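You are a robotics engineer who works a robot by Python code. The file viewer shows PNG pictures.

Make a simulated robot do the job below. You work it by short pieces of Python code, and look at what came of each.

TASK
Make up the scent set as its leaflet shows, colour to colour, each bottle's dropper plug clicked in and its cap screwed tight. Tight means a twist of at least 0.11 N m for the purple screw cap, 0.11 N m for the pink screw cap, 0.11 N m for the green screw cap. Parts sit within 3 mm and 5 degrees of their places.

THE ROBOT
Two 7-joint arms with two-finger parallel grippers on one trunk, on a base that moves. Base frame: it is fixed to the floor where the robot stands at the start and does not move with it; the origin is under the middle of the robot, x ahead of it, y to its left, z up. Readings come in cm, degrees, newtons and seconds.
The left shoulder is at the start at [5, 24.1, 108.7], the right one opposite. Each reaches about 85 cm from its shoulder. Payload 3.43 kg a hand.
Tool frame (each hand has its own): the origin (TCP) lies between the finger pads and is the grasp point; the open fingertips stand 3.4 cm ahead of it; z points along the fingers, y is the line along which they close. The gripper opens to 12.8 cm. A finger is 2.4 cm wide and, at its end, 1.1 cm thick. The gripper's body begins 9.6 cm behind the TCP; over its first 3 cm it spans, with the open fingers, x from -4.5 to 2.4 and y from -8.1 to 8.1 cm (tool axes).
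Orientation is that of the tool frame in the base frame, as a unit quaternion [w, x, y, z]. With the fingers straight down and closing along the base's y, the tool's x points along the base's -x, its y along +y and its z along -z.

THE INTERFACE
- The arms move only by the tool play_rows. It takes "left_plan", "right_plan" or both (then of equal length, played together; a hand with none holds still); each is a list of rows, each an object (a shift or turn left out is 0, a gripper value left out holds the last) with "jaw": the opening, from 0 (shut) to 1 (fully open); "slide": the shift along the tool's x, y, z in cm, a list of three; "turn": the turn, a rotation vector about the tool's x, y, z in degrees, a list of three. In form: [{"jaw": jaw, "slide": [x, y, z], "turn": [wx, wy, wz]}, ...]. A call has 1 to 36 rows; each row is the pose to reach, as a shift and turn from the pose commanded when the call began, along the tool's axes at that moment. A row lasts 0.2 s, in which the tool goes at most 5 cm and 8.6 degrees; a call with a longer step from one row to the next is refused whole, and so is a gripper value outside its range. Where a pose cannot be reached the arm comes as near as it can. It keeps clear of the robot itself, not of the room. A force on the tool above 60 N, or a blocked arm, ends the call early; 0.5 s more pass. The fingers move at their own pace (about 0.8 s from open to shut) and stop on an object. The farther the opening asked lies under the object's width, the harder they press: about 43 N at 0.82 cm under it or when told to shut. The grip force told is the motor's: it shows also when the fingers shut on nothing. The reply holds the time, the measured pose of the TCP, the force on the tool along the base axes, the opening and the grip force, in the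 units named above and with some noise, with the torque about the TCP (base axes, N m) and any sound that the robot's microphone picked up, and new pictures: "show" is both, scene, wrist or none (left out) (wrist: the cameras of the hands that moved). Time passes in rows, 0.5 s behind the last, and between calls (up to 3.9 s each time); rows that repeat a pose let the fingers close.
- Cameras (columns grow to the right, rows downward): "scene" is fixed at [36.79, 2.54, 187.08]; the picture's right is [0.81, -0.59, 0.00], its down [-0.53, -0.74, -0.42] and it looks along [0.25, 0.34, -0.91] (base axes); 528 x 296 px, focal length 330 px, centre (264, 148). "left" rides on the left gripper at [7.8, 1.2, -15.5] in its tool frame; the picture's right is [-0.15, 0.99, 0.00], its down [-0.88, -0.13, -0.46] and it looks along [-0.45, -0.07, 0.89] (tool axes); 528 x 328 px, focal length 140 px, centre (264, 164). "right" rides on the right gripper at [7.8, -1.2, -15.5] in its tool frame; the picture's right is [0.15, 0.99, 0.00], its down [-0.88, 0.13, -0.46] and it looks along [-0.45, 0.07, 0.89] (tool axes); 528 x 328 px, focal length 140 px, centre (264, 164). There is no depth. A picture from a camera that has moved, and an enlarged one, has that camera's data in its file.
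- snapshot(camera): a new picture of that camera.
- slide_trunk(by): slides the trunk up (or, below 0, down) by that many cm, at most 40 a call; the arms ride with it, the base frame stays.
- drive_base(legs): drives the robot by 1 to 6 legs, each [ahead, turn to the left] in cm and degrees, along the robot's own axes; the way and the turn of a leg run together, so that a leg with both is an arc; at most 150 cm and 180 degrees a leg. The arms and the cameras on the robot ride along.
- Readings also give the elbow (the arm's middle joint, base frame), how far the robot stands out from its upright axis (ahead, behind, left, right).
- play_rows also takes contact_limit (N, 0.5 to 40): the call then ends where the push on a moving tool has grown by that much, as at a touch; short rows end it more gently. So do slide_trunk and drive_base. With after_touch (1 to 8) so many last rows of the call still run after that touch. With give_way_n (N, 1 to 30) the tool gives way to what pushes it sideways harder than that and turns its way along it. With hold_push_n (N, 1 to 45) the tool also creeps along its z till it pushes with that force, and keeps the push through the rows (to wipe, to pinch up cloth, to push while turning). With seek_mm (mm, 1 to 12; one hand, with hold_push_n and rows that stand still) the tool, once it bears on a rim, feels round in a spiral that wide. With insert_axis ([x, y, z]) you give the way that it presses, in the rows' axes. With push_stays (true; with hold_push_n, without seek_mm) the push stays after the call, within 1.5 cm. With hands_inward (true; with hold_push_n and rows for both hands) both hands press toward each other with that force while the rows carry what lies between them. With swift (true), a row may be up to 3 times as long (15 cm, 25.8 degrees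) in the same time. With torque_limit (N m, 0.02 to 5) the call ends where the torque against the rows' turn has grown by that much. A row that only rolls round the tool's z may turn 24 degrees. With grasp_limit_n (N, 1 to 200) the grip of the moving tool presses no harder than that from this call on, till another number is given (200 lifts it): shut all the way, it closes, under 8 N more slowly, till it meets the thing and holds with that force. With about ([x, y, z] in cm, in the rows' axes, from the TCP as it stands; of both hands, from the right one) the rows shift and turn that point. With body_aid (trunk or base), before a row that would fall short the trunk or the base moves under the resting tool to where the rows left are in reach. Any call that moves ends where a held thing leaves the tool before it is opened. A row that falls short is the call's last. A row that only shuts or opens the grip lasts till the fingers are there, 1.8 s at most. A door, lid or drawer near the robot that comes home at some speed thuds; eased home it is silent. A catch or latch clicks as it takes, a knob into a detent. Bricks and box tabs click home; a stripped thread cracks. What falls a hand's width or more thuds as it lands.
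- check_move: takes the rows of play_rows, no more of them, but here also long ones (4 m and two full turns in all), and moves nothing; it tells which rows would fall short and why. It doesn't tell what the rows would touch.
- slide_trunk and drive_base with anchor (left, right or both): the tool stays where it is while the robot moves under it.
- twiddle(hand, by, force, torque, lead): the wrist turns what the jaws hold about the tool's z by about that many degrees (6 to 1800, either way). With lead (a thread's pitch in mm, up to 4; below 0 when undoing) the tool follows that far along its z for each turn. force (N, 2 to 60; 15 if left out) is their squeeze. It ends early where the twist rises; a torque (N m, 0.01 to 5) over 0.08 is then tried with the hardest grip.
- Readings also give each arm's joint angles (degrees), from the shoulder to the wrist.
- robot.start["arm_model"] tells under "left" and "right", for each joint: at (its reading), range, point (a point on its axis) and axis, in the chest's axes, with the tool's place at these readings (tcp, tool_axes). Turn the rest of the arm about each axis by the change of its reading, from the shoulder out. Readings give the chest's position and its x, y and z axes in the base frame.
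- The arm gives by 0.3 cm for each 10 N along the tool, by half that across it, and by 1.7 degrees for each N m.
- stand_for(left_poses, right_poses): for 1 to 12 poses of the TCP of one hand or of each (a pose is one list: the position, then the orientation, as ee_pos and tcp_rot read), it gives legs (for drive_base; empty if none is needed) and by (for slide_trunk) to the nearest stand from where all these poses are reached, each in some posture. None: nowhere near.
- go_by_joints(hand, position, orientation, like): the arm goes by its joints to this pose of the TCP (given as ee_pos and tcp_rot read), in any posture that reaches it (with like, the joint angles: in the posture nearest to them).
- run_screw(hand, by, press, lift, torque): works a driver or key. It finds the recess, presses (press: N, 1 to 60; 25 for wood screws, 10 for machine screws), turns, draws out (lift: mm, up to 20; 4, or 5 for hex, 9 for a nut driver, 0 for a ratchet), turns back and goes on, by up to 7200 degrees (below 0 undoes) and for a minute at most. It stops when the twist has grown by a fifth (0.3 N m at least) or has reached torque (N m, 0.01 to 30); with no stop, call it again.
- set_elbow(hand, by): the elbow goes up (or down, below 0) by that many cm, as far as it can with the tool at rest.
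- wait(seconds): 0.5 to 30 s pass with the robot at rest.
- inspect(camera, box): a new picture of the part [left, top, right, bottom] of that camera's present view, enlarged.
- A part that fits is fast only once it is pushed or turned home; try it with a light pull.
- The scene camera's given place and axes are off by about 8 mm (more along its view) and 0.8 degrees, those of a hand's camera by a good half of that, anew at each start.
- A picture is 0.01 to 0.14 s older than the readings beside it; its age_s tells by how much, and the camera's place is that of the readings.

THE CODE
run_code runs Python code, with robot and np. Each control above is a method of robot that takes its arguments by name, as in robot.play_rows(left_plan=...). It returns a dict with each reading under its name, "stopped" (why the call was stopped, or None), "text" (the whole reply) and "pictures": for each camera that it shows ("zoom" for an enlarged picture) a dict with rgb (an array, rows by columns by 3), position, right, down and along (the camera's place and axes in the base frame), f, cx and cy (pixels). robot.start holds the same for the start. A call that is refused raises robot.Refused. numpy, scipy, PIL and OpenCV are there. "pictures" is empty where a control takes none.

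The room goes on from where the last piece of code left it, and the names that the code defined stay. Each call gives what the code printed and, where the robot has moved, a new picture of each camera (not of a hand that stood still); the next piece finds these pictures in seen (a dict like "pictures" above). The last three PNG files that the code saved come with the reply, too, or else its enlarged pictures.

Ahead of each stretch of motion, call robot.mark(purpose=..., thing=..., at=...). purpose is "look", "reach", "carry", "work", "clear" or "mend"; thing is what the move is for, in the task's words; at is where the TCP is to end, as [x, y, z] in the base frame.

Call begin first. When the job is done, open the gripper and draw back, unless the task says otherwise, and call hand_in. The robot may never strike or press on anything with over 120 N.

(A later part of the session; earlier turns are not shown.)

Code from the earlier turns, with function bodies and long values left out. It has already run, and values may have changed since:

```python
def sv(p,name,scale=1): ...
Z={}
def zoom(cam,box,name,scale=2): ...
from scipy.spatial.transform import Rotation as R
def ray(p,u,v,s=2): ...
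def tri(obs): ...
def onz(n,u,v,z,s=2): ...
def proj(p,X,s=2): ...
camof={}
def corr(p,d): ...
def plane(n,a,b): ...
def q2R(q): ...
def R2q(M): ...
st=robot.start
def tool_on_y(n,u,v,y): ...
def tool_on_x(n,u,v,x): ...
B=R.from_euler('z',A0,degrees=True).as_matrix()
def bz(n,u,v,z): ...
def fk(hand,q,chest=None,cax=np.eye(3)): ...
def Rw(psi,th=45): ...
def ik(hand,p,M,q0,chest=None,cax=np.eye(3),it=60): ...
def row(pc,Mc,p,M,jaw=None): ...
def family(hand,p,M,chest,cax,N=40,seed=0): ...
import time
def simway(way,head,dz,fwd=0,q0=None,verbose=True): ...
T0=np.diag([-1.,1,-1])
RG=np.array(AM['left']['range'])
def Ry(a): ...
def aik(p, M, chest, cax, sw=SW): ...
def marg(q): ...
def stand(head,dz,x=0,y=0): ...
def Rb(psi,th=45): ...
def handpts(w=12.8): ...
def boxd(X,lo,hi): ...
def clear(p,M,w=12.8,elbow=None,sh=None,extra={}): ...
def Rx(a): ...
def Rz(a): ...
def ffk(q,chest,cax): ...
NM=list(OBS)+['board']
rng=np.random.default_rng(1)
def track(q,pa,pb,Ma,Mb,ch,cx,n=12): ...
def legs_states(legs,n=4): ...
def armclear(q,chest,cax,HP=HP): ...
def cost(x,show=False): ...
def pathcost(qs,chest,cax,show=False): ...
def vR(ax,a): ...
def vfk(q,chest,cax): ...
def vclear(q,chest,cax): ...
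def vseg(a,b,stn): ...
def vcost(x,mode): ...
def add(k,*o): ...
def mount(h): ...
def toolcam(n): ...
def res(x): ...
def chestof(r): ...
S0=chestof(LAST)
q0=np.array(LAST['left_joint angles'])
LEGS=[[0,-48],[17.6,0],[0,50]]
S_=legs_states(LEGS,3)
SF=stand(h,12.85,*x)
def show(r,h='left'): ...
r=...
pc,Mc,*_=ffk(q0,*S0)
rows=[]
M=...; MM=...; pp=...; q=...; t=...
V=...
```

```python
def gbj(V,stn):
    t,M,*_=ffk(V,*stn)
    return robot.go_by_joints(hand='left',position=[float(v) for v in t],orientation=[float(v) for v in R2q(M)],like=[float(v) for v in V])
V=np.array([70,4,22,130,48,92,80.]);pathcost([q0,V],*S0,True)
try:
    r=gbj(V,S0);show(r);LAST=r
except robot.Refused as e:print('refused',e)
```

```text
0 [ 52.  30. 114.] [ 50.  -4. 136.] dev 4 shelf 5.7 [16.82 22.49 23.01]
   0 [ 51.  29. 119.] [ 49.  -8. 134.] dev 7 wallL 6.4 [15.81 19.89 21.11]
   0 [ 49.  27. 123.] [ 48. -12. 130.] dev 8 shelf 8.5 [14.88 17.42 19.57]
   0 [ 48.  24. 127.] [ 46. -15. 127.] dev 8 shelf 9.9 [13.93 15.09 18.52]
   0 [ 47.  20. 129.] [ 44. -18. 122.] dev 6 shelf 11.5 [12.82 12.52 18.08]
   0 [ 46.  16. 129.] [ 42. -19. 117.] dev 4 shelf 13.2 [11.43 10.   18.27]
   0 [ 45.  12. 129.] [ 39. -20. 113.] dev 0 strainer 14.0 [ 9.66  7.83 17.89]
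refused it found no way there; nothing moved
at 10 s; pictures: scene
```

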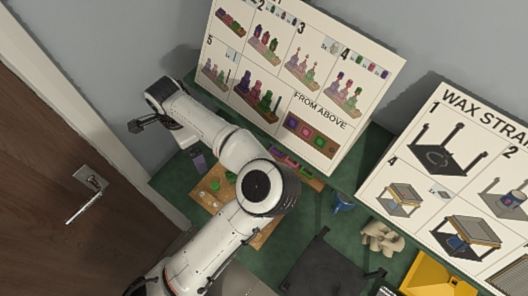

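```python
from scipy.spatial.transform import Slerp
def resample(Ps,Ms,vmax=4.0,wmax=8.0,ease=2.0,nmax=36):
    # dense path -> rows with eased start/stop
    ds=np.array([max(np.linalg.norm(Ps[i+1]-Ps[i])/vmax,np.degrees(R.from_matrix(Ms[i].T@Ms[i+1]).magnitude())/wmax,1e-6) for i in range(len(Ps)-1)])
    S=np.r_[0,np.cumsum(ds)];n=1
    while True:
        k=np.arange(n)+.5;w=np.minimum(1,np.minimum(k+.25,n-k+.25)/max(ease,1e-3))
        if w.sum()>=S[-1]:break
        n+=1
    s=np.clip(np.cumsum(w)/w.sum()*S[-1],0,S[-1]);sl=Slerp(S,R.from_matrix(np.array(Ms)))
    return [np.array([np.interp(x,S,np.array(Ps)[:,j]) for j in range(3)]) for x in s],list(sl(s).as_matrix())
def simrows(q,Ps,Ms,stn,w=12.8,verbose=False):
    worst=(99,'');mm=99;me=0;hp=handpts(w)
    for p,M in zip(Ps,Ms):
        q,e,_=ik('left',p,M,q,*stn);d,t,E=armclear(q,*stn,HP=hp);d=d.copy();d[9]=99;d[3]+=5;names=NM+['body','rgrip','rwrist']
        if d.min()<worst[0]:worst=(round(float(d.min()),1),names[d.argmin()])
        mm=min(mm,marg(q));me=max(me,e)
        if verbose:print('  ',(B.T@p).round(1),q.round(),(B.T@E).round(),names[d.argmin()],d.min().round(1))
    print('sim: rows',len(Ps),'worst',worst,'joint margin',round(mm),'err',round(me,3),'end q',q.round(),'elbow',(B.T@E).round())
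    return q
path=[ffk(q0+(V-q0)*f,*S0)[:2] for f in np.linspace(0,1,40)]
Ps,Ms=resample([a for a,b in path],[b for a,b in path])
qv=simrows(q0,Ps,Ms,S0,verbose=True)
print([(round(hh),NM[d[:-3].argmin()],float(d[:-3].min().round(1))) for xx,hh in S_[2:] for d in [armclear(qv,*stand(hh,13,*xx),HP=handpts(5))[0]]])
```

```text
[ 53.7  29.7 109.2] [131.  39.  64. 108.  60.  77.  78.] [ 50.  -1. 137.] shelf 4.6
   [ 52.6  30.1 112.5] [128.  35.  60. 109.  58.  77.  79.] [ 49.  -3. 137.] shelf 5.5
   [ 51.4  29.9 116.3] [123.  30.  57. 112.  55.  77.  80.] [ 48.  -6. 137.] wallL 5.9
   [ 50.3  28.8 120. ] [118.  25.  53. 114.  53.  77.  82.] [ 47. -10. 135.] wallL 6.9
   [ 49.3  26.9 123.4] [112.  19.  49. 117.  50.  77.  83.] [ 46. -13. 134.] shelf 8.5
   [ 48.4  24.2 126.2] [105.  13.  45. 120.  47.  77.  85.] [ 44. -17. 131.] shelf 9.7
   [ 47.5  20.9 128.2] [ 98.   7.  41. 122.  45.  78.  87.] [ 41. -20. 127.] rgrip 9.0
   [ 46.6  17.2 129.2] [ 89.  -1.  37. 126.  43.  79.  89.] [ 38. -22. 123.] rgrip 4.9
   [ 45.7  13.8 129.2] [ 81.  -7.  33. 129.  41.  80.  91.] [ 34. -23. 118.] rgrip 1.2
   [ 45.2  12.4 128.9] [ 77. -10.  31. 130.  40.  80.  92.] [ 33. -24. 116.] rgrip -0.4
sim: rows 10 worst (-0.4, 'rgrip') joint margin 13 err 0.0 end q [ 77. -10.  31. 130.  40.  80.  92.] elbow [ 33. -24. 116.]
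[(-48, 'shelf', 15.1), (-48, 'shelf', 12.6), (-48, 'shelf', 10.1), (-48, 'shelf', 7.7), (-31, 'shelf', 9.2), (-15, 'shelf', 12.8), (2, 'wallL', 12.7)]
at 10 s; pictures: none, as the robot has not moved
```

```python
def vik(q,p,M,stn,it=4):
    chest,cax=stn;q=q.copy()
    for _ in range(it):
        a=np.radians(q);S=chest+cax@[5,24.12,0];R1=cax@vR(1,-a[:,0]);R2=R1@vR(0,a[:,1]);R3=R2@vR(2,a[:,2]);E=S+R3@[2,0,-31.];R4=R3@vR(1,-a[:,3]);W=E+R4@[-2,0,-30.];R5=R4@vR(2,a[:,4]);R6=R5@vR(1,-a[:,5]);Mt=R6@vR(2,a[:,6])@T0;t=W+23.6*Mt[...,2]
        ax=np.stack([-R1[...,1],R2[...,0],R3[...,2],-R4[...,1],R5[...,2],-R6[...,1],R6[...,2]],1);pt=np.stack([np.broadcast_to(S,E.shape)]*3+[E,W,W,W],1)
        e=np.concatenate([(p-t)/30,R.from_matrix(M@np.transpose(Mt,(0,2,1))).as_rotvec()],1)
        Jt=np.concatenate([np.cross(ax,t[:,None]-pt)/30,ax],2);J=np.transpose(Jt,(0,2,1))
        dq=(Jt@np.linalg.solve(J@Jt+1e-3*np.eye(6),e[...,None]))[...,0];q=np.clip(q+np.degrees(np.clip(dq,-.4,.4)),RG[:,0],RG[:,1])
    return q,np.linalg.norm(e,axis=1)
def bez(c,f):
    c=list(c)
    while len(c)>1:c=[a*(1-f)+b*f for a,b in zip(c[:-1],c[1:])]
    return c[0]
def vleg(q,cp,M0,cr,stn,n):
    c=0;pp=cp[0];MM=M0;tr=[]
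    for f in np.linspace(0,1,n+1)[1:]:
        p=bez(cp,f);M=R.from_rotvec(bez(cr,f)).as_matrix()@M0;qn,e=vik(q,p,M,stn,3);d,own,t=vclear(qn,*stn)
        ang=np.degrees(np.arccos(np.clip((np.einsum('nij,nij->n',M,np.broadcast_to(MM,M.shape))-1)/2,-1,1)))
        c=c+.5*np.maximum(7-d,0)**2+.5*np.maximum(5-own,0)**2+100*np.maximum(e-.01,0)+.3*np.maximum(7-marg(qn),0)**2+.25*np.linalg.norm(p-pp,axis=1)+.06*ang+.02*np.maximum(np.abs(qn-q).max(1)-15,0)**2
        q,pp,MM=qn,p,M;tr.append((p,M,q))
    return q,pp,MM,c,tr
def vcost2(x,ret=False):
    N=len(x);pa=np.tile(pc,(N,1));z=np.zeros((N,3));g=lambda i:x[:,3*i:3*i+3]
    q,p,M,c,t1=vleg(np.tile(q0,(N,1)),[pa,g(0)@B.T],Mc,[z,np.radians(g(1))],S0,6)
    for xx,hh in S_[4:]:c=c+np.maximum(7-vclear(q,*stand(hh,12.85,*xx))[0],0)**2
    q,p,M,c2,t2=vleg(q,[p,g(2)@B.T,g(3)@B.T],M,[z,np.radians(g(4)),np.radians(g(5))],SF,10)
    t,M,S,E,W=vfk(q,*SF);ang=np.degrees(np.arccos(np.clip((np.einsum('nij,ij->n',M,Rb(-24))-1)/2,-1,1)))
    c=c+c2+(np.maximum(q[:,5]+35,0)/2)**2+(np.maximum(abs(q[:,4])-75,0)/3)**2+(np.maximum(abs(q[:,6])-130,0)/3)**2+.3*np.maximum(E[:,2]-98,0)+np.maximum(E[:,2]-108,0)**2*.3+.3*np.linalg.norm(t-B@[59,23,85],axis=1)+.1*ang
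    return (c,t1,t2) if ret else c
res2=[];t0=time.time()
for trial in range(3):
    N=200;X=rng.normal([44,15,120,30,0,0,48,20,120,52,22,105,0,-30,-40,-30,-30,-60],[5,10,12,40,30,40,8,12,15,5,8,10,50,50,50,50,50,50],(N,18));c=vcost2(X)
    for it in range(220):
        top=np.argsort(c)[:N//6];U=X+rng.uniform(.4,.8,(N,1))*(X[rng.choice(top,N)]-X+X[rng.permutation(N)]-X[rng.permutation(N)]);U=np.where(rng.random((N,18))<.92,U,X);cu=vcost2(U);k=cu<c;X[k]=U[k];c[k]=cu[k]
    i=c.argmin();res2.append((c[i],X[i].copy()));print(round(c[i],1),X[i].round(),round(time.time()-t0))
    if time.time()-t0>70:break
for c,x in sorted(res2,key=lambda a:a[0])[:2]:
    c,t1,t2=vcost2(x[None],True);print(c)
    for tr,stn in((t1,S0),(t2,SF)):
        for p,M,q in tr:d,t,E=armclear(q[0],*stn);print('  ',(B.T@p[0]).round(),(B.T@M[0][:,2]).round(1),q[0].round(),(B.T@E).round(),NM[d[:-3].argmin()],d[:-3].min().round(1),d[-3:].round())
```

```text
71.0 [  34.    3.  106.  -48.  -12. -115.   53.   45.  105.   58.   26.   96.   53.  -98.  -58.   43.   64. -198.] 18
65.2 [  31.   11.   98.  -30.   35.  -57.   17.   27.   96.   32.   32.   77.  -84.  -45.  -81.  -83.   54. -169.] 35
59.5 [ 41.  21. 138.  93.  21.  18.  44.  33. 145.  51.  34. 135.  18.  73.  87.  45. 141.  22.] 53
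[59.46]
   [ 52.  28. 113.] [ 0.   0.3 -1. ] [121.  27.  63. 118.  60.  71.  80.] [ 48.  -8. 136.] shelf 6.6 [15. 19. 20.]
   [ 50.  27. 118.] [ 0.   0.5 -0.9] [109.  16.  59. 125.  57.  67.  86.] [ 45. -15. 132.] shelf 8.8 [13. 14. 16.]
   [ 48.  25. 123.] [-0.   0.7 -0.7] [ 97.   8.  53. 130.  52.  65.  91.] [ 42. -19. 126.] shelf 10.8 [11. 10. 15.]
   [ 46.  24. 128.] [-0.   0.9 -0.4] [ 85.   4.  46. 133.  47.  62.  96.] [ 40. -21. 120.] shelf 12.4 [11.  8. 16.]
   [ 43.  22. 133.] [-0.1  1.  -0.2] [ 75.   4.  41. 135.  42.  58. 100.] [ 40. -20. 115.] shelf 13.9 [10.  8. 18.]
   [ 41.  21. 138.] [-0.1  1.   0.1] [ 66.   6.  37. 137.  39.  51. 102.] [ 40. -19. 111.] strainer 11.9 [10. 10. 21.]
   [ 42.  23. 139.] [-0.4  0.9  0.3] [ 54. -15.  19. 120.  42.  62. 102.] [ 41.  -7. 106.] strainer 6.9 [ 3.  3. 13.]
   [ 43.  25. 140.] [-0.5  0.7  0.5] [ 49.  -5.  25. 116.  37.  59. 102.] [ 42.  -2. 103.] strainer 6.9 [ 5.  9. 19.]
   [ 43.  27. 140.] [-0.5  0.6  0.7] [ 42.   3.  30. 114.  33.  54. 101.] [ 41.   3. 100.] shelf 6.9 [ 7. 15. 23.]
   [ 44.  29. 141.] [-0.4  0.5  0.8] [ 34.   9.  35. 115.  31.  47. 100.] [38.  7. 97.] shelf 7.3 [ 8. 20. 27.]
   [ 45.  30. 140.] [-0.2  0.4  0.9] [ 25.  14.  41. 118.  30.  38. 100.] [34. 11. 95.] shelf 8.8 [ 9. 23. 30.]
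   [ 46.  32. 140.] [0.  0.3 1. ] [ 16.  17.  47. 122.  30.  27. 100.] [30. 14. 94.] wallL 10.0 [11. 26. 31.]
   [ 48.  32. 139.] [0.2 0.3 0.9] [  8.  19.  53. 127.  31.  14. 101.] [26. 16. 93.] wallL 9.0 [11. 28. 33.]
   [ 49.  33. 138.] [0.5 0.3 0.8] [ -0.  22.  60. 132.  34.  -1. 103.] [23. 18. 93.] wallL 8.0 [12. 29. 33.]
   [ 50.  34. 136.] [0.7 0.2 0.7] [ -8.  26.  68. 136.  38. -18. 106.] [19. 21. 95.] wallL 7.3 [14. 30. 33.]
   [ 51.  34. 135.] [0.9 0.2 0.5] [-17.  33.  76. 137.  44. -35. 110.] [17. 26. 98.] wallL 6.8 [16. 31. 33.]
[65.23]
   [ 50.  26. 106.] [-0.1 -0.  -1. ] [131.  38.  69. 112.  56.  76.  69.] [ 50.  -1. 137.] shelf 5.6 [17. 24. 24.]
   [ 47.  23. 105.] [-0.3 -0.1 -1. ] [128.  35.  75. 118.  50.  74.  61.] [ 49.  -3. 137.] shelf 6.9 [17. 23. 23.]
   [ 43.  20. 103.] [-0.4 -0.1 -0.9] [126.  31.  82. 124.  46.  71.  56.] [ 49.  -6. 137.] shelf 8.8 [16. 21. 22.]
   [ 39.  17. 101.] [-0.5 -0.  -0.9] [124.  27.  90. 130.  43.  67.  52.] [ 48.  -8. 136.] board 8.9 [15. 20. 20.]
   [35. 14. 99.] [-0.6  0.  -0.8] [121.  23. 101. 135.  41.  62.  49.] [ 47. -10. 136.] board 9.8 [14. 18. 19.]
   [31. 11. 98.] [-0.7  0.1 -0.7] [119.  18. 114. 139.  41.  58.  49.] [ 45. -13. 135.] stick 10.1 [ 9. 16. 17.]
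   [29. 14. 97.] [-0.6  0.  -0.8] [129.  -9. 141. 135.  26.  49.  35.] [ 41.  -4. 140.] board 12.5 [4. 3. 5.]
   [27. 17. 96.] [-0.6  0.  -0.8] [133.   2. 138. 137.  17.  40.  15.] [ 42.   2. 141.] handle 12.5 [ 7.  8. 11.]
   [25. 20. 95.] [-0.6  0.  -0.8] [133.  10. 137. 137.   7.  34.  -1.] [ 43.   7. 141.] handle 10.1 [10. 13. 14.]
   [25. 22. 94.] [-0.6  0.1 -0.8] [132.  15. 137. 137.  -3.  27. -13.] [ 43.   9. 140.] handle 7.0 [11. 15. 16.]
   [24. 25. 92.] [-0.6  0.2 -0.8] [127.  17. 138. 137. -12.  19. -22.] [ 45.  10. 138.] handle 5.4 [12. 15. 16.]
   [25. 27. 90.] [-0.5  0.3 -0.8] [119.  15. 140. 137. -20.   7. -28.] [ 47.   8. 135.] handle 5.0 [12. 14. 16.]
   [26. 28. 87.] [-0.4  0.4 -0.8] [107.   9. 141. 138. -26.  -9. -32.] [ 49.   4. 129.] handle 5.0 [11. 10. 14.]
   [27. 30. 84.] [-0.2  0.5 -0.8] [ 91.  -1. 140. 138. -25. -28. -37.] [ 49.  -1. 121.] handle 6.2 [ 9.  5. 14.]
   [30. 31. 81.] [-0.   0.5 -0.8] [ 74.  -9. 136. 135. -18. -46. -45.] [ 46.  -5. 112.] table 5.0 [ 7.  3. 17.]
   [32. 32. 77.] [ 0.2  0.5 -0.9] [ 59. -12. 131. 129. -10. -60. -57.] [ 42.  -5. 104.] table 1.7 [ 4.  8. 21.]
at 10 s; pictures: none, as the robot has not moved
```

```python
q=q0.copy();rows=[]
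S2=legs_states(LEGS,6)[6:]
for xx,hh in S2:
    ch,cx=stand(hh,12.85,*xx);q,e,_=ik('left',pc,Mc,q,ch,cx);d,t,E=armclear(q,ch,cx);print(round(hh),q.round(),round(e,3),(B.T@E).round(),d[-3:].round())
    rows.append(row(pc,Mc,S0[1]@cx.T@(pc-ch)+S0[0],S0[1]@cx.T@Mc))
print(robot.check_move(left_plan=rows)['text']);q1=q.copy()
for pe,ps,th in [([60,27,97],10,45),([60,27,100],0,55),([58,26,98],-10,45)]:
    qq,e=aik(B@np.array(pe),Rb(ps,th),*SF,np.arange(-150,20,20.));print(pe,ps,th)
    for a,b in zip(qq[:,0],e):print('  ',a.round(),(B.T@b).round(),armclear(a,*SF)[0][-3:].round())
def vcost3(x,ret=False):
    N=len(x);pa=np.tile(pc,(N,1));z=np.zeros((N,3));g=lambda i:x[:,3*i:3*i+3]
    q,p,M,c,t2=vleg(np.tile(q1,(N,1)),[pa,g(0)@B.T,g(1)@B.T,g(2)@B.T],Mc,[z,np.radians(g(3)),np.radians(g(4)),np.radians(g(5))],SF,14)
    t,M,S,E,W=vfk(q,*SF);ang=np.degrees(np.arccos(np.clip((np.einsum('nij,ij->n',M,Rb(-24))-1)/2,-1,1)));wc=(W-S)@SF[1];yaw=np.degrees(np.arctan2(wc[:,1],wc[:,0]))
    c=c+(np.maximum(q[:,5]+50,0)/2)**2+(np.maximum(abs(q[:,4])-60,0)/3)**2+(np.maximum(abs(q[:,6]-80)-80,0)/3)**2+(np.maximum(40-yaw,0)/3)**2+.3*np.linalg.norm(t-B@[59,23,85],axis=1)+.1*ang
    return (c,t2) if ret else c
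res3=[];t0=time.time()
for trial in range(3):
    N=200;X=rng.normal([50,25,95,55,25,105,60,27,100,70,-20,0,40,-70,20,15,-45,25],[8,12,12,8,12,12,4,5,5,30,30,40,30,30,40,15,15,20],(N,18));c=vcost3(X)
    for it in range(240):
        top=np.argsort(c)[:N//6];U=X+rng.uniform(.4,.8,(N,1))*(X[rng.choice(top,N)]-X+X[rng.permutation(N)]-X[rng.permutation(N)]);U=np.where(rng.random((N,18))<.92,U,X);cu=vcost3(U);k=cu<c;X[k]=U[k];c[k]=cu[k]
    i=c.argmin();res3.append((c[i],X[i].copy()));print(round(c[i],1),X[i].round(),round(time.time()-t0))
for c,x in sorted(res3,key=lambda a:a[0])[:2]:
    c,t2=vcost3(x[None],True);print(c)
    for p,M,q in t2:d,t,E=armclear(q[0],*SF);print('  ',(B.T@p[0]).round(),(B.T@M[0][:,2]).round(1),q[0].round(),(B.T@E).round(),NM[d[:-3].argmin()],d[:-3].min().round(1),d[-3:].round())
```

```text
-48 [136.  44.  61. 105.  61.  77.  74.] 0.0 [ 52.  -0. 137.] [19. 27. 27.]
-48 [139.  48.  57. 102.  62.  78.  71.] 0.0 [ 53.  -0. 137.] [20. 28. 28.]
-48 [143.  53.  51. 100.  62.  79.  68.] 0.0 [ 55.  -0. 136.] [21. 30. 29.]
-48 [147.  57.  45.  96.  63.  80.  65.] 0.0 [ 56.  -0. 136.] [21. 31. 31.]
-48 [153.  61.  38.  92.  65.  83.  63.] 0.0 [ 57.  -0. 135.] [22. 33. 32.]
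-48 [159.  66.  28.  88.  68.  86.  61.] 0.0 [ 58.  -0. 133.] [23. 35. 34.]
-40 [143.  54.  52.  94.  62.  80.  64.] 0.0 [ 57.  -0. 136.] [21. 30. 30.]
-31 [134.  42.  67.  99.  60.  77.  67.] 0.0 [ 55.  -0. 137.] [18. 26. 26.]
-23 [128.  31.  78. 101.  60.  76.  71.] 0.0 [ 53.  -0. 138.] [16. 22. 22.]
-15 [123.  20.  86. 102.  61.  77.  75.] 0.0 [ 51.   0. 137.] [13. 17. 18.]
-6 [120.   9.  92. 100.  62.  79.  80.] 0.0 [ 49.   0. 137.] [11. 11. 14.]
2 [117.  -0.  97.  96.  64.  81.  86.] 0.0 [ 46.   1. 135.] [ 8.  6. 10.]
every row is in reach
[60, 27, 97] 10 45
   [ 115.    3.  124.  125.  -42.  -64. -124.] [ 47.   2. 134.] [ 9.  7. 11.]
   [  99.   -6.  113.  125.  -38.  -76. -109.] [ 48.  -3. 126.] [8. 3. 9.]
   [ 83. -11. 101. 125. -32. -86. -94.] [ 47.  -6. 117.] [ 7.  0. 14.]
   [ 65. -12.  88. 125. -23. -94. -79.] [ 44.  -6. 109.] [ 5.  4. 19.]
   [  47.   -9.   75.  125.  -12. -100.  -61.] [ 40.  -3. 101.] [ 4. 12. 24.]
   [  31.   -3.   63.  125.    0. -102.  -43.] [35.  2. 95.] [ 4. 19. 29.]
   [ 16.   6.  54. 125.  13. -99. -25.] [29.  8. 93.] [ 7. 25. 34.]
   [  3.  17.  46. 125.  23. -94.  -8.] [24. 16. 93.] [11. 30. 38.]
   [-11.  30.  42. 125.  32. -85.   8.] [20. 23. 96.] [15. 30. 38.]
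[60, 27, 100] 0 55
   [ 113.    9.  120.  125.  -42.  -82. -134.] [ 47.   5. 133.] [11. 11. 14.]
   [  98.    1.  111.  125.  -34.  -93. -120.] [ 49.   0. 125.] [10.  7. 13.]
   [  81.   -4.  101.  125.  -23. -102. -104.] [ 48.  -2. 116.] [ 9.  4. 16.]
   [  63.   -6.   90.  125.   -9. -107.  -86.] [ 45.  -2. 108.] [ 7.  7. 20.]
   [  46.   -4.   79.  125.    5. -108.  -67.] [ 40.   0. 100.] [ 5. 14. 25.]
   [  29.    1.   69.  125.   19. -104.  -49.] [34.  4. 95.] [ 5. 20. 30.]
   [ 13.   9.  60. 125.  31. -97. -32.] [28. 10. 92.] [ 8. 26. 35.]
   [ -2.  18.  54. 125.  40. -86. -18.] [22. 17. 93.] [11. 30. 39.]
   [-17.  29.  50. 125.  46. -74.  -4.] [17. 23. 96.] [14. 30. 40.]
[58, 26, 98] -10 45
   [ 114.   10.  117.  122.  -58.  -80. -136.] [ 47.   6. 133.] [11. 11. 14.]
   [  98.    4.  109.  122.  -49.  -94. -125.] [ 49.   2. 125.] [11.  8. 14.]
   [  82.   -1.   99.  122.  -37. -106. -112.] [ 49.  -0. 117.] [10.  6. 17.]
   [  64.   -2.   88.  122.  -22. -115.  -96.] [ 46.  -0. 108.] [ 8.  8. 21.]
   [  47.    0.   78.  122.   -4. -119.  -76.] [ 41.   2. 101.] [ 7. 15. 26.]
   [  31.    5.   68.  122.   15. -117.  -56.] [36.  6. 96.] [ 7. 20. 31.]
   [  15.   13.   61.  122.   32. -110.  -38.] [29. 12. 93.] [ 9. 26. 35.]
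   [ -0.  22.  55. 122.  45. -99. -24.] [23. 18. 93.] [12. 31. 39.]
   [-16.  32.  52. 122.  55. -86. -13.] [18. 25. 97.] [16. 31. 41.]
210.8 [  54.   10.   78.   60.   35.  132.   62.   27.   85.   12.  -58.  -76.   11. -135.  126.   -0.  -13.   15.] 15
40.8 [ 58.  28. 101.  48.  28. 110.  55.  31. 103.  19. -86.  27.  -2. -17. 188.  56. -20. -17.] 31
41.0 [ 57.  27. 100.  48.  26. 105.  55.  31. 104.  12. -68. -10.  -7. -32. 210.  62. -14. -20.] 46
[40.75]
   [ 55.  29. 107.] [ 0.3 -0.  -1. ] [123.  -1. 101. 110.  79.  71.  79.] [ 44.   1. 138.] wallL 6.4 [ 8.  6. 10.]
   [ 55.  29. 106.] [ 0.5  0.  -0.9] [126.  -1. 104. 121.  94.  65.  74.] [ 43.   1. 139.] wallL 6.9 [7. 6. 9.]
   [ 55.  29. 105.] [ 0.6  0.1 -0.8] [128.  -2. 108. 128. 108.  62.  74.] [ 43.   0. 140.] wallL 7.3 [7. 6. 9.]
   [ 55.  28. 105.] [ 0.6  0.2 -0.8] [128.  -5. 111. 134. 120.  58.  80.] [ 42.  -1. 140.] wallL 7.7 [6. 5. 7.]
   [ 54.  28. 105.] [ 0.6  0.3 -0.7] [128.  -9. 114. 136. 126.  52.  90.] [ 42.  -3. 140.] wallL 8.2 [5. 3. 5.]
   [ 54.  28. 105.] [ 0.5  0.4 -0.7] [130. -12. 117. 137. 127.  43. 101.] [ 40.  -5. 141.] shelf 8.0 [4. 2. 3.]
   [ 53.  28. 105.] [ 0.5  0.4 -0.8] [134. -13. 121. 136. 122.  32. 114.] [ 39.  -5. 142.] shelf 7.6 [3. 3. 3.]
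   [ 53.  28. 106.] [ 0.4  0.5 -0.8] [140. -12. 125. 134. 112.  21. 126.] [ 37.  -4. 144.] shelf 7.2 [3. 6. 3.]
   [ 53.  29. 106.] [ 0.3  0.5 -0.8] [147.  -7. 132. 131.  90.   8. 144.] [ 35.  -1. 147.] shelf 7.0 [ 5. 11.  7.]
   [ 53.  29. 106.] [ 0.3  0.5 -0.8] [143. -10. 129. 128.  66.  12. 165.] [ 36.  -3. 145.] shelf 6.7 [4. 8. 4.]
   [ 53.  29. 106.] [ 0.2  0.5 -0.8] [140. -13. 129. 127.  61.  12. 161.] [ 37.  -4. 144.] shelf 6.0 [3. 6. 3.]
   [ 53.  29. 105.] [ 0.3  0.6 -0.8] [141. -11. 134. 128.  55.   2. 149.] [ 37.  -3. 144.] wallL 6.8 [4. 7. 4.]
   [ 54.  30. 105.] [ 0.4  0.6 -0.7] [145.  -2. 142. 133.  41. -20. 132.] [ 37.   1. 146.] wallL 6.1 [ 6. 11.  9.]
   [ 55.  31. 103.] [ 0.6  0.6 -0.5] [140.   9. 142. 139.  13. -49. 119.] [ 40.   6. 144.] wallL 7.1 [ 9. 14. 14.]
[41.03]
   [ 55.  29. 106.] [ 0.2 -0.  -1. ] [122.  -0. 101. 107.  75.  73.  76.] [ 45.   1. 138.] wallL 6.4 [ 8.  6. 10.]
   [ 55.  28. 105.] [ 0.4 -0.  -0.9] [125.   0. 104. 116.  87.  68.  70.] [ 44.   2. 139.] wallL 6.9 [ 8.  7. 10.]
   [ 55.  28. 104.] [ 0.5  0.  -0.9] [127.   0. 107. 123.  98.  65.  70.] [ 43.   2. 140.] wallL 7.8 [ 8.  7. 10.]
   [ 54.  28. 104.] [ 0.6  0.1 -0.8] [128.  -1. 110. 130. 109.  61.  74.] [ 43.   1. 140.] handle 8.2 [7. 7. 9.]
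   [ 54.  27. 104.] [ 0.6  0.2 -0.8] [128.  -4. 113. 134. 118.  57.  82.] [ 42.  -1. 140.] handle 8.4 [6. 5. 8.]
   [ 54.  27. 103.] [ 0.6  0.3 -0.8] [129.  -8. 117. 136. 123.  49.  94.] [ 42.  -3. 140.] handle 9.5 [5. 4. 6.]
   [ 53.  27. 103.] [ 0.5  0.4 -0.8] [131. -11. 120. 137. 124.  40. 107.] [ 40.  -4. 141.] shelf 8.9 [4. 3. 4.]
   [ 53.  27. 104.] [ 0.4  0.4 -0.8] [134. -13. 123. 135. 120.  30. 119.] [ 39.  -5. 142.] shelf 8.3 [3. 3. 3.]
   [ 53.  28. 104.] [ 0.3  0.5 -0.8] [138. -12. 128. 133. 110.  19. 130.] [ 38.  -4. 144.] shelf 7.9 [3. 5. 3.]
   [ 52.  28. 104.] [ 0.3  0.5 -0.8] [144.  -7. 134. 130.  90.   5. 145.] [ 37.  -1. 146.] shelf 7.0 [5. 9. 6.]
   [ 53.  29. 104.] [ 0.2  0.6 -0.8] [138. -12. 132. 128.  68.   8. 160.] [ 38.  -4. 143.] shelf 6.1 [3. 5. 3.]
   [ 53.  29. 104.] [ 0.2  0.6 -0.7] [136. -13. 134. 128.  61.   1. 150.] [ 38.  -5. 143.] shelf 6.8 [3. 4. 3.]
   [ 54.  30. 104.] [ 0.3  0.7 -0.6] [139.  -6. 142. 132.  47. -20. 134.] [ 39.  -2. 144.] wallL 5.9 [5. 7. 6.]
   [ 55.  31. 104.] [ 0.6  0.7 -0.5] [132.   0. 141. 138.  18. -49. 121.] [ 42.   1. 141.] wallL 6.9 [ 7.  7. 10.]
at 10 s; pictures: scene
```

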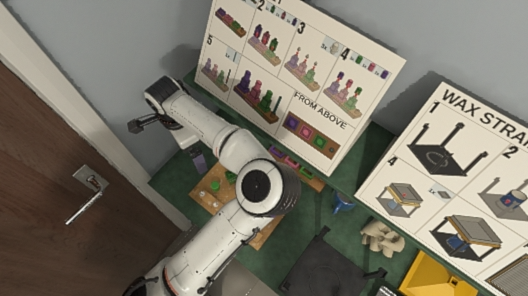

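```python
def vleg2(q,cp,cz,croll,M0,stn,n):
    c=0;pp=cp[0];MM=M0;tr=[]
    for f in np.linspace(0,1,n+1)[1:]:
        p=bez(cp,f);M=R.from_rotvec(bez(cz,f)).as_matrix()@M0@vR(2,np.radians(bez(croll,f)));qn,e=vik(q,p,M,stn,3);d,own,t=vclear(qn,*stn)
        ang=np.degrees(np.arccos(np.clip((np.einsum('nij,nij->n',M,np.broadcast_to(MM,M.shape))-1)/2,-1,1)))
        c=c+.3*np.maximum(7-d,0)**2+.3*np.maximum(6-own,0)**2+100*np.maximum(e-.01,0)+.3*np.maximum(9-marg(qn),0)**2+.25*np.linalg.norm(p-pp,axis=1)+.06*ang+.03*np.maximum(np.abs(qn-q)[:,:6].max(1)-12,0)**2
        q,pp,MM=qn,p,M;tr.append((p,M,q))
    return q,pp,MM,c,tr
def unpack(x):
    N=len(x);pa=np.tile(pc,(N,1));z=np.zeros((N,3));g=lambda i:x[:,3*i:3*i+3];h=lambda i:np.radians(g(i)*[1,1,0])
    return [pa,g(0)@B.T,g(1)@B.T,g(2)@B.T],[z,h(3),h(4),h(5)],[z[:,0],g(3)[:,2],g(4)[:,2],g(5)[:,2]]
def vcost3(x,ret=False,n=22):
    q,p,M,c,t2=vleg2(np.tile(q1,(len(x),1)),*unpack(x),Mc,SF,n)
    t,M,S,E,W=vfk(q,*SF);ang=np.degrees(np.arccos(np.clip((np.einsum('nij,ij->n',M,Rb(-24))-1)/2,-1,1)));wc=(W-S)@SF[1];yaw=np.degrees(np.arctan2(wc[:,1],wc[:,0]))
    c=c+(np.maximum(q[:,5]+50,0)/2)**2+(np.maximum(abs(q[:,4])-60,0)/3)**2+(np.maximum(abs(q[:,6]+100)-50,0)/3)**2+(np.maximum(45-yaw,0)/3)**2+.3*np.linalg.norm(t-B@[59,23,85],axis=1)+.1*ang
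    return (c,t2) if ret else c
res3=[];t0=time.time()
for trial in range(3):
    N=200;X=rng.normal([50,25,105,55,25,105,58,27,100,30,-30,100,40,-40,200,20,-45,330],[8,10,10,8,10,10,4,5,5,30,30,60,30,30,60,15,15,30],(N,18));c=vcost3(X)
    for it in range(240):
        top=np.argsort(c)[:N//6];U=X+rng.uniform(.4,.8,(N,1))*(X[rng.choice(top,N)]-X+X[rng.permutation(N)]-X[rng.permutation(N)]);U=np.where(rng.random((N,18))<.92,U,X);cu=vcost3(U);k=cu<c;X[k]=U[k];c[k]=cu[k]
    i=c.argmin();res3.append((c[i],X[i].copy()));print(round(c[i],1),X[i].round(),round(time.time()-t0))
res3.sort(key=lambda a:a[0])
for c,x in res3[:2]:
    c,t2=vcost3(x[None],True);print(c)
    for p,M,q in t2:d,t,E=armclear(q[0],*SF);print('  ',(B.T@p[0]).round(),(B.T@M[0][:,2]).round(1),q[0].round(),(B.T@E).round(),NM[d[:-3].argmin()],d[:-3].min().round(1),d[-3:].round())
```

```text
33.0 [ 39.  23. 105.  56.  33. 103.  55.  27.  97. -27.  -2.  26.  82.  26. 281.  19. -43. 332.] 26
33.4 [ 41.  27. 107.  61.  30. 101.  57.  26.  97.  19. -21. 358.  76.   5. 207.   8. -45. 349.] 52
33.4 [ 41.  27. 107.  61.  30. 101.  57.  26.  97.  19. -21. 358.  77.   5. 208.   8. -45. 349.] 77
[32.98]
   [ 52.  29. 108.] [-0. -0. -1.] [119.   0.  98.  99.  62.  81.  78.] [ 45.   1. 136.] shelf 5.8 [ 8.  6. 10.]
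   [ 51.  28. 107.] [-0.  -0.1 -1. ] [120.  -0.  99. 102.  61.  80.  69.] [ 45.   1. 137.] shelf 6.5 [ 8.  6. 10.]
   [ 50.  28. 107.] [-0.  -0.1 -1. ] [122.  -1. 100. 105.  59.  78.  59.] [ 45.   1. 138.] wallL 6.8 [ 8.  6. 10.]
   [ 49.  27. 106.] [-0. -0. -1.] [123.  -2. 102. 108.  58.  75.  47.] [ 44.  -0. 138.] wallL 6.5 [7. 5. 9.]
   [ 48.  27. 106.] [-0. -0. -1.] [125.  -4. 103. 111.  57.  70.  33.] [ 43.  -1. 139.] wallL 6.7 [7. 5. 8.]
   [ 48.  27. 106.] [-0.   0.1 -1. ] [127.  -6. 106. 113.  56.  65.  19.] [ 43.  -2. 140.] wallL 7.5 [6. 4. 7.]
   [ 48.  27. 105.] [-0.   0.1 -1. ] [129.  -7. 108. 116.  55.  59.   4.] [ 42.  -2. 140.] wallL 8.8 [5. 4. 6.]
   [ 48.  27. 105.] [-0.   0.2 -1. ] [131.  -9. 112. 118.  54.  52. -12.] [ 41.  -3. 141.] handle 7.6 [5. 4. 5.]
   [ 48.  28. 104.] [ 0.   0.3 -1. ] [133. -10. 116. 121.  52.  44. -28.] [ 40.  -4. 142.] handle 7.7 [4. 4. 4.]
   [ 49.  28. 104.] [ 0.   0.3 -0.9] [135. -11. 120. 122.  50.  36. -43.] [ 39.  -4. 143.] shelf 7.3 [4. 5. 4.]
   [ 49.  28. 104.] [ 0.1  0.4 -0.9] [137. -11. 124. 124.  47.  28. -58.] [ 39.  -4. 143.] shelf 7.1 [4. 5. 4.]
   [ 50.  28. 103.] [ 0.1  0.5 -0.9] [138. -10. 129. 126.  42.  20. -72.] [ 38.  -3. 144.] shelf 7.4 [4. 6. 5.]
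   [ 51.  28. 103.] [ 0.1  0.5 -0.9] [139.  -8. 133. 127.  35.  12. -83.] [ 38.  -2. 144.] wallL 7.9 [4. 7. 5.]
   [ 51.  29. 102.] [ 0.2  0.5 -0.8] [139.  -7. 135. 128.  27.   5. -93.] [ 38.  -2. 144.] shelf 8.3 [5. 7. 6.]
   [ 52.  29. 101.] [ 0.2  0.6 -0.8] [ 139.   -6.  137.  129.   19.   -1. -103.] [ 39.  -1. 144.] shelf 8.0 [5. 7. 6.]
   [ 53.  29. 101.] [ 0.3  0.6 -0.8] [ 138.   -5.  138.  130.   10.   -7. -111.] [ 39.  -1. 143.] shelf 8.0 [5. 7. 7.]
   [ 53.  29. 100.] [ 0.3  0.6 -0.8] [ 137.   -3.  138.  131.    2.  -13. -119.] [ 40.  -0. 143.] shelf 7.5 [6. 7. 8.]
   [ 54.  29. 100.] [ 0.4  0.5 -0.8] [ 136.   -1.  138.  132.   -7.  -20. -126.] [ 41.   1. 143.] shelf 8.0 [6. 8. 9.]
   [54. 29. 99.] [ 0.5  0.5 -0.8] [ 135.    2.  136.  133.  -15.  -28. -133.] [ 41.   3. 142.] wallL 7.6 [ 7.  9. 11.]
   [55. 28. 98.] [ 0.6  0.4 -0.7] [ 134.    7.  134.  134.  -24.  -38. -139.] [ 42.   5. 142.] wallL 7.5 [ 9. 11. 13.]
   [55. 28. 97.] [ 0.6  0.2 -0.7] [ 134.   13.  131.  134.  -34.  -49. -145.] [ 42.   9. 141.] board 7.4 [11. 14. 16.]
   [55. 27. 97.] [ 0.7  0.1 -0.7] [ 133.   22.  128.  132.  -45.  -61. -150.] [ 43.  13. 140.] handle 6.3 [13. 19. 19.]
[33.39]
   [ 53.  29. 108.] [ 0.1  0.  -1. ] [128.  -1. 105. 104.  58.  68.  40.] [ 43.   1. 140.] shelf 4.2 [7. 7. 9.]
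   [ 51.  29. 107.] [ 0.1  0.1 -1. ] [138.  -1. 112. 111.  51.  55.   2.] [ 39.   2. 144.] shelf 6.3 [ 7. 10.  9.]
   [ 51.  28. 107.] [ 0.2  0.1 -1. ] [148.   0. 119. 117.  44.  42. -29.] [ 36.   3. 147.] shelf 8.3 [ 7. 14. 11.]
   [ 50.  28. 107.] [ 0.2  0.2 -1. ] [154.   2. 124. 121.  37.  32. -53.] [ 33.   5. 149.] wallL 7.6 [ 8. 17. 12.]
   [ 50.  28. 106.] [ 0.2  0.2 -0.9] [159.   3. 128. 125.  29.  22. -71.] [ 31.   6. 150.] wallL 7.6 [ 9. 19. 14.]
   [ 50.  28. 106.] [ 0.3  0.3 -0.9] [161.   4. 131. 129.  20.  15. -83.] [ 30.   7. 150.] wallL 8.4 [ 9. 20. 15.]
   [ 50.  28. 105.] [ 0.3  0.3 -0.9] [161.   4. 133. 131.  13.   8. -92.] [ 31.   6. 150.] wallL 9.7 [ 9. 19. 14.]
   [ 50.  28. 105.] [ 0.3  0.4 -0.9] [158.   2. 135. 133.   7.   2. -98.] [ 32.   5. 150.] shelf 9.4 [ 8. 18. 13.]
   [ 51.  28. 104.] [ 0.3  0.4 -0.8] [ 155.    1.  136.  134.    3.   -3. -102.] [ 33.   4. 149.] shelf 8.8 [ 8. 16. 11.]
   [ 51.  28. 104.] [ 0.3  0.5 -0.8] [ 151.   -1.  137.  135.    1.   -7. -104.] [ 35.   2. 148.] shelf 8.6 [ 7. 14. 10.]
   [ 52.  28. 103.] [ 0.4  0.5 -0.8] [ 146.   -4.  137.  135.   -1.  -10. -106.] [ 36.   1. 147.] shelf 8.3 [ 6. 11.  8.]
   [ 53.  28. 103.] [ 0.4  0.5 -0.8] [ 142.   -5.  138.  135.   -2.  -13. -108.] [ 38.  -1. 145.] shelf 8.2 [5. 9. 7.]
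   [ 54.  28. 102.] [ 0.4  0.5 -0.7] [ 139.   -7.  138.  134.   -3.  -16. -109.] [ 39.  -2. 144.] shelf 7.7 [5. 7. 6.]
   [ 55.  28. 102.] [ 0.4  0.5 -0.7] [ 136.   -7.  138.  133.   -4.  -18. -111.] [ 40.  -2. 143.] shelf 7.0 [5. 6. 6.]
   [ 55.  28. 101.] [ 0.4  0.5 -0.7] [ 135.   -6.  138.  133.   -6.  -20. -113.] [ 40.  -2. 142.] shelf 6.6 [5. 6. 6.]
   [ 56.  28. 100.] [ 0.5  0.5 -0.7] [ 134.   -5.  138.  132.   -9.  -23. -115.] [ 41.  -1. 142.] shelf 6.5 [5. 6. 7.]
   [ 57.  27. 100.] [ 0.5  0.5 -0.7] [ 134.   -2.  138.  131.  -13.  -26. -118.] [ 41.   0. 142.] shelf 6.6 [6. 7. 8.]
   [57. 27. 99.] [ 0.5  0.4 -0.7] [ 135.    2.  137.  131.  -20.  -30. -122.] [ 41.   2. 142.] shelf 7.1 [ 7.  9. 10.]
   [57. 27. 98.] [ 0.6  0.3 -0.8] [ 136.    6.  136.  130.  -28.  -34. -126.] [ 41.   5. 143.] shelf 8.0 [ 9. 11. 13.]
   [58. 27. 98.] [ 0.6  0.2 -0.8] [ 136.   11.  133.  130.  -39.  -40. -132.] [ 42.   8. 142.] board 7.7 [10. 14. 15.]
   [57. 26. 97.] [ 0.7  0.1 -0.7] [ 135.   16.  130.  128.  -50.  -49. -139.] [ 42.  10. 141.] board 7.3 [12. 16. 17.]
   [57. 26. 97.] [ 0.7 -0.1 -0.7] [ 132.   22.  126.  125.  -60.  -61. -150.] [ 43.  13. 140.] handle 6.8 [13. 18. 19.]
at 10 s; pictures: none, as the robot has not moved
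```

```python
r=robot.drive_base(legs=[[17,0],[0,51]],anchor='left');show(r);LAST=r
SF=chestof(r);q1=np.array(r['left_joint angles']);print(SF,r['robot x, y, heading'],B.T@ffk(q1,*SF)[2])
```

```text
stopped: None | clock 21.5
 pos [ 54.56  28.86 107.96] psi 9.3 tilt 0.3 F [ 0.3  -0.72  0.  ] T [-0.01 -0.04  0.05] w 12.8 g 0.0
 q [117.1, -1.9, 98.2, 96.1, 63.7, 80.7, 87.0] elbow [ 45.   1. 135.] chest z 121.57
(array([ 11.36, -12.6 , 121.57]), array([[ 1.  , -0.04, -0.  ],
       [ 0.04,  1.  ,  0.  ],
       [ 0.  ,  0.  ,  1.  ]])) [11.35, -12.58, 2.3] [ 18.16   6.68 121.57]
at 22 s; pictures: scene, right, left
```

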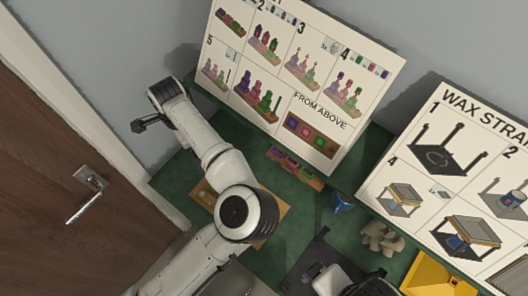

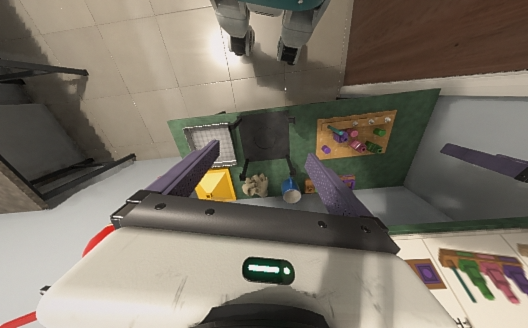

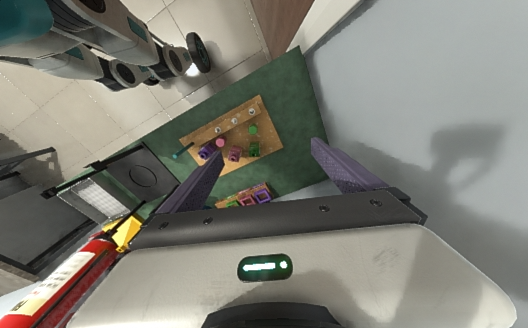

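```python
def cur(r):
    t,M,*_=ffk(np.array(r['left_joint angles']),*chestof(r));Mq=q2R(r['left_tcp_rot'])
    return (t+np.array(r['left_ee_pos']))/2,R.from_matrix([M,Mq]).mean().as_matrix()
pc,Mc=cur(LAST);print(ffk(q1,*SF)[0],LAST['left_ee_pos'])
X=rng.normal(res3[0][1],[2]*9+[6]*9,(120,18));c=vcost3(X);N=120
for it in range(150):
    top=np.argsort(c)[:N//6];U=X+rng.uniform(.4,.8,(N,1))*(X[rng.choice(top,N)]-X+X[rng.permutation(N)]-X[rng.permutation(N)]);cu=vcost3(U);k=cu<c;X[k]=U[k];c[k]=cu[k]
xb=X[c.argmin()];print(c.min(),xb.round())
cp,cz,cr=unpack(xb[None]);fs=np.linspace(0,1,120)
Ps,Ms=resample([bez(cp,f)[0] for f in fs],[(R.from_rotvec(bez(cz,f)).as_matrix()@Mc@vR(2,np.radians(bez(cr,f))))[0] for f in fs],wmax=11)
qe=simrows(q1,Ps,Ms,SF,verbose=True)
rows=[row(pc,Mc,p,M) for p,M in zip(Ps,Ms)]
print(robot.check_move(left_plan=rows)['text'])
for ex in (10,30,60,-60):
    print(ex,robot.check_move(left_plan=rows[1:]+[row(pc,Mc,Ps[-1],Ms[-1]@Rz(np.radians(ex)))])['text'])
qq,e=aik(Ps[-1],Ms[-1],*SF,np.arange(-170,30,20.))
for a,b in zip(qq[:,0],e):print('  ',a.round(),(B.T@b).round(),armclear(a,*SF)[0][-3:].round())
```

```text
[ 43.81  43.58 107.95] [43.74, 43.55, 107.96]
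33.60946231263182 [ 38.  22. 105.  56.  34. 104.  54.  27.  97. -29.  -3.  22.  78.  28. 288.  21. -41. 329.]
   [ 53.2  28.3 107.7] [118.  -2.  99.  98.  63.  81.  83.] [ 45.   1. 136.] shelf 5.1
   [ 50.9  27.5 107.1] [120.  -2. 100. 103.  61.  80.  71.] [ 44.   1. 137.] rgrip 5.4
   [ 49.5  27.1 106.7] [122.  -2. 101. 106.  60.  78.  59.] [ 44.   1. 138.] rgrip 5.2
   [ 48.7  26.9 106.3] [124.  -3. 103. 108.  59.  75.  48.] [ 43.   0. 138.] rgrip 4.9
   [ 48.2  26.8 106.1] [125.  -4. 104. 110.  57.  72.  37.] [ 43.  -0. 139.] rgrip 4.6
   [ 47.8  26.8 105.8] [126.  -5. 105. 112.  57.  69.  27.] [ 42.  -1. 140.] rgrip 4.3
   [ 47.7  26.8 105.6] [128.  -7. 107. 114.  56.  65.  17.] [ 42.  -1. 140.] rgrip 4.1
   [ 47.6  26.9 105.4] [129.  -8. 109. 115.  55.  62.   7.] [ 41.  -2. 141.] rgrip 4.0
   [ 47.6  27.  105.2] [130.  -8. 110. 117.  54.  58.  -2.] [ 41.  -2. 141.] rgrip 3.9
   [ 47.7  27.1 105. ] [131.  -9. 112. 118.  53.  54. -11.] [ 40.  -2. 141.] rgrip 4.0
   [ 47.8  27.3 104.8] [133. -10. 114. 119.  52.  50. -20.] [ 40.  -3. 142.] rgrip 4.2
   [ 48.   27.4 104.6] [134. -10. 116. 120.  50.  46. -29.] [ 39.  -3. 142.] body 4.0
   [ 48.2  27.6 104.4] [135. -11. 119. 121.  49.  42. -37.] [ 39.  -3. 143.] body 3.9
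   [ 48.5  27.8 104.2] [136. -11. 121. 122.  47.  37. -46.] [ 38.  -3. 143.] body 3.8
   [ 48.8  27.9 104. ] [137. -11. 123. 123.  45.  33. -54.] [ 38.  -3. 143.] body 3.8
   [ 49.1  28.1 103.8] [138. -10. 126. 123.  42.  29. -61.] [ 38.  -3. 144.] body 3.8
   [ 49.4  28.3 103.6] [139. -10. 128. 124.  39.  25. -68.] [ 38.  -2. 144.] body 3.9
   [ 49.8  28.5 103.4] [140.  -9. 130. 125.  36.  21. -75.] [ 37.  -2. 144.] body 4.1
   [ 50.2  28.6 103.1] [140.  -9. 132. 125.  32.  17. -81.] [ 37.  -2. 145.] body 4.2
   [ 50.6  28.8 102.9] [141.  -8. 134. 126.  28.  13. -87.] [ 37.  -1. 145.] body 4.4
   [ 51.   28.9 102.6] [141.  -7. 135. 127.  23.   9. -93.] [ 38.  -1. 145.] body 4.6
   [ 51.4  29.  102.3] [140.  -7. 136. 127.  19.   6. -98.] [ 38.  -1. 144.] body 4.7
   [ 51.9  29.1 102. ] [ 140.   -6.  137.  128.   14.    2. -104.] [ 38.  -1. 144.] body 4.9
   [ 52.3  29.2 101.6] [ 139.   -6.  138.  129.    9.   -1. -109.] [ 38.  -0. 144.] body 5.0
   [ 52.8  29.3 101.2] [ 139.   -5.  138.  129.    3.   -5. -114.] [ 39.  -0. 144.] body 5.3
   [ 53.2  29.2 100.8] [ 138.   -4.  138.  130.   -2.  -10. -120.] [ 39.   0. 144.] body 5.5
   [ 53.6  29.2 100.2] [ 137.   -3.  138.  131.   -8.  -15. -125.] [ 40.   1. 143.] body 5.9
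   [54.  29.  99.6] [ 136.   -1.  137.  133.  -14.  -22. -130.] [ 40.   2. 143.] body 6.6
   [54.3 28.7 98.9] [ 135.    3.  135.  134.  -21.  -31. -136.] [ 41.   4. 143.] wallL 7.3
   [54.5 28.1 97.9] [ 134.    8.  133.  135.  -29.  -43. -142.] [ 42.   6. 142.] wallL 7.7
   [54.5 27.5 97. ] [ 133.   15.  131.  134.  -37.  -54. -147.] [ 42.  10. 141.] handle 7.0
   [54.4 27.1 96.6] [ 133.   19.  130.  134.  -40.  -59. -149.] [ 42.  12. 140.] handle 6.5
sim: rows 32 worst (3.8, 'body') joint margin 9 err 0.0 end q [ 133.   19.  130.  134.  -40.  -59. -149.] elbow [ 42.  12. 140.]
left hand would fall short: row 18, 19, 20, 21, 22, 23, 27 (row 18: joint 7 at its end (1 is at the shoulder); short by 0.1 cm and 62.0 degrees; another posture of the arm reaches the last pose; with body_aid the robot looks for a place from which the rows are in reach)
10 left hand would fall short: row 17, 18, 19, 20, 21, 22 (row 17: joint 7 at its end (1 is at the shoulder); short by 0.1 cm and 62.0 degrees; another posture of the arm reaches the last pose; with body_aid the robot looks for a place from which the rows are in reach)
30 left hand would fall short: row 17, 18, 19, 20, 21, 22 (row 17: joint 7 at its end (1 is at the shoulder); short by 0.1 cm and 62.0 degrees; another posture of the arm reaches the last pose; with body_aid the robot looks for a place from which the rows are in reach)
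60 left hand would fall short: row 17, 18, 19, 20, 21, 22 (row 17: joint 7 at its end (1 is at the shoulder); short by 0.1 cm and 62.0 degrees; another posture of the arm reaches the last pose; with body_aid the robot looks for a place from which the rows are in reach)
-60 left hand would fall short: row 17, 18, 19, 20, 21, 22 (row 17: joint 7 at its end (1 is at the shoulder); short by 0.1 cm and 62.0 degrees; another posture of the arm reaches the last pose; with body_aid the robot looks for a place from which the rows are in reach)
   [ 128.   16.  129.  134.  -41.  -62. -144.] [ 44.  10. 139.] [12. 15. 16.]
   [ 114.    5.  123.  134.  -39.  -74. -129.] [ 47.   4. 133.] [10.  9. 13.]
   [  98.   -4.  115.  134.  -34.  -86. -114.] [ 48.  -1. 125.] [ 9.  4. 11.]
   [ 81. -10. 104. 134. -27. -95. -98.] [ 47.  -4. 116.] [ 7.  1. 15.]
   [  62.  -12.   92.  134.  -17. -102.  -80.] [ 43.  -5. 107.] [ 5.  5. 19.]
   [  44.  -11.   80.  134.   -5. -106.  -61.] [ 38.  -3. 100.] [ 3. 13. 25.]
   [  26.   -6.   69.  134.    7. -105.  -42.] [32.  2. 94.] [ 3. 20. 30.]
   [  10.    2.   60.  134.   19. -101.  -23.] [25.  8. 91.] [ 5. 26. 35.]
   [ -5.  12.  53. 134.  29. -94.  -6.] [19. 15. 92.] [ 9. 29. 37.]
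   [-20.  23.  49. 134.  35. -84.  10.] [14. 22. 95.] [13. 29. 37.]
at 22 s; pictures: scene
```

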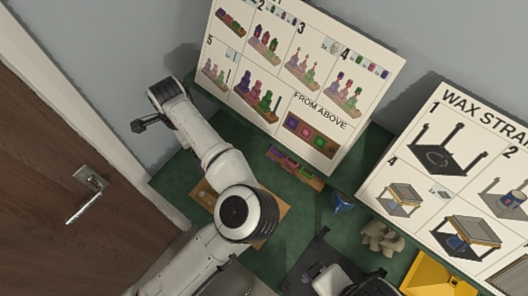

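```python
def unwrap(rows):
    prev=np.zeros(3)
    for r_ in rows:
        v=np.array(r_['turn']);n=np.linalg.norm(v)
        if n>1e-6:v=min([v+v/n*360*k for k in(-1,0,1)],key=lambda a:np.linalg.norm(a-prev))
        r_['turn']=[float(a) for a in v];prev=v
    return rows
rows=unwrap([row(pc,Mc,p,M) for p,M in zip(Ps,Ms)]);print(np.array([r_['turn'] for r_ in rows]).round()[::3])
print(robot.check_move(left_plan=rows)['text'])
for ex in (10,40):
    print(ex,robot.check_move(left_plan=unwrap(rows+[row(pc,Mc,Ps[-1],Ms[-1]@Rz(np.radians(ex*k/4))) for k in (1,2,3,4)]))['text'])
```

```text
[[  2.  -0.   3.]
 [  4.  -0.  34.]
 [  0.   3.  66.]
 [ -3.  10.  98.]
 [ -3.  19. 130.]
 [  1.  32. 160.]
 [ 11.  48. 189.]
 [ 30.  66. 215.]
 [ 58.  90. 234.]
 [ 93. 136. 235.]
 [ 68. 240. 175.]]
every row is in reach
10 every row is in reach
40 every row is in reach
at 22 s; pictures: scene
```

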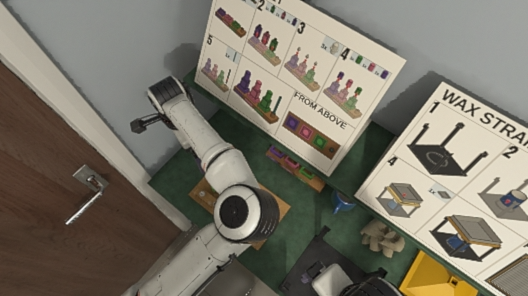

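```python
CMD=[pc.copy(),Mc.copy()];LOG=[]
def play(Ps,Ms,jaws=None,quiet=False,**kw):
    global LAST
    if jaws is None or np.isscalar(jaws):jaws=[jaws]*len(Ps)
    rows=unwrap([row(CMD[0],CMD[1],p,M,None if j is None else j/12.8) for p,M,j in zip(Ps,Ms,jaws)])
    r=robot.play_rows(left_plan=rows,**kw);LAST=r
    if r['stopped'] is None and not any(k in kw for k in('hold_push_n','give_way_n')):CMD[:]=[np.array(Ps[-1]),np.array(Ms[-1])]
    else:CMD[:]=cur(r)
    LOG.append((r,CMD[0].copy(),CMD[1].copy()))
    if not quiet:
        show(r);p,M=cur(r);print(' meas-cmd',B.T@(p-CMD[0]),np.degrees(B.T@R.from_matrix(M@CMD[1].T).as_rotvec()))
    return r
PD=[bez(cp,f)[0] for f in fs];MD=[(R.from_rotvec(bez(cz,f)).as_matrix()@Mc@vR(2,np.radians(bez(cr,f))))[0] for f in fs]
k=next(i for i in range(120) if bez(cr,fs[i])[0]>165)
Ps,Ms=resample(PD[:k+1],MD[:k+1],wmax=8.3,ease=1.5);simrows(q1,Ps,Ms,SF)
r=play(Ps,Ms,4.6)
```

```text
sim: rows 22 worst (3.8, 'body') joint margin 12 err 0.0 end q [139. -10. 127. 124.  41.  27. -63.] elbow [ 38.  -2. 144.]
stopped: None | clock 26.3
 pos [ 49.32  28.3  103.78] psi 82.6 tilt 23.1 F [ 0.2  -0.37 -0.3 ] T [ 0.01 -0.   -0.03] w 4.64 g 0.0
 q [138.6, -10.0, 126.6, 123.1, 40.6, 27.7, -62.3] elbow [ 38.  -2. 144.] chest z 121.54
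 extra {"left joints allow a turn about the tool's z of": [190.0, -70.0]}
 meas-cmd [0.13 0.07 0.  ] [-0.02  0.26  0.1 ]
at 26 s; pictures: scene, left
```

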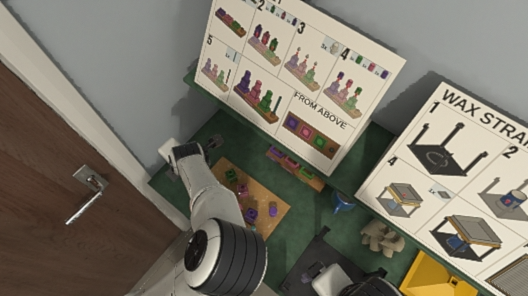

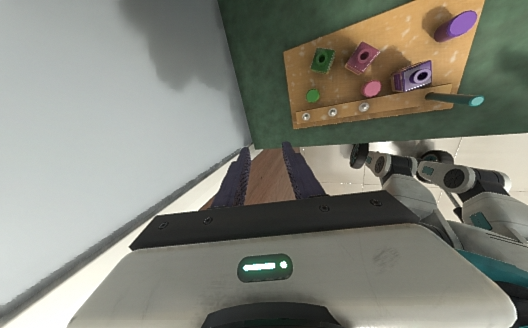

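```python
VP={}  # tool pose estimate for each left picture
def lz(box,name):
    p=zoom('left',box,name);camof[name]='left';VP[name]=(len(LOG),)+cur(LAST);return p
lz([280,35,400,135],'v1a');lz([380,0,500,115],'v1b');lz([220,130,320,192],'v1c')
print(Z['v1a']['position'],Z['v1b']['position'],seen['left']['position'],np.array(LAST['left_ee_pos'])+q2R(LAST['left_tcp_rot'])@[7.8,1.2,-15.5],CMD[0]+CMD[1]@[7.8,1.2,-15.5])
```

```text
[ 47.72  35.91 117.82] [ 47.72  35.91 117.82] [ 47.72  35.91 117.82] [ 47.76  36.11 117.74] [ 47.62  35.9  117.73]
at 26 s; pictures: v1a.png, v1b.png, v1c.png
```

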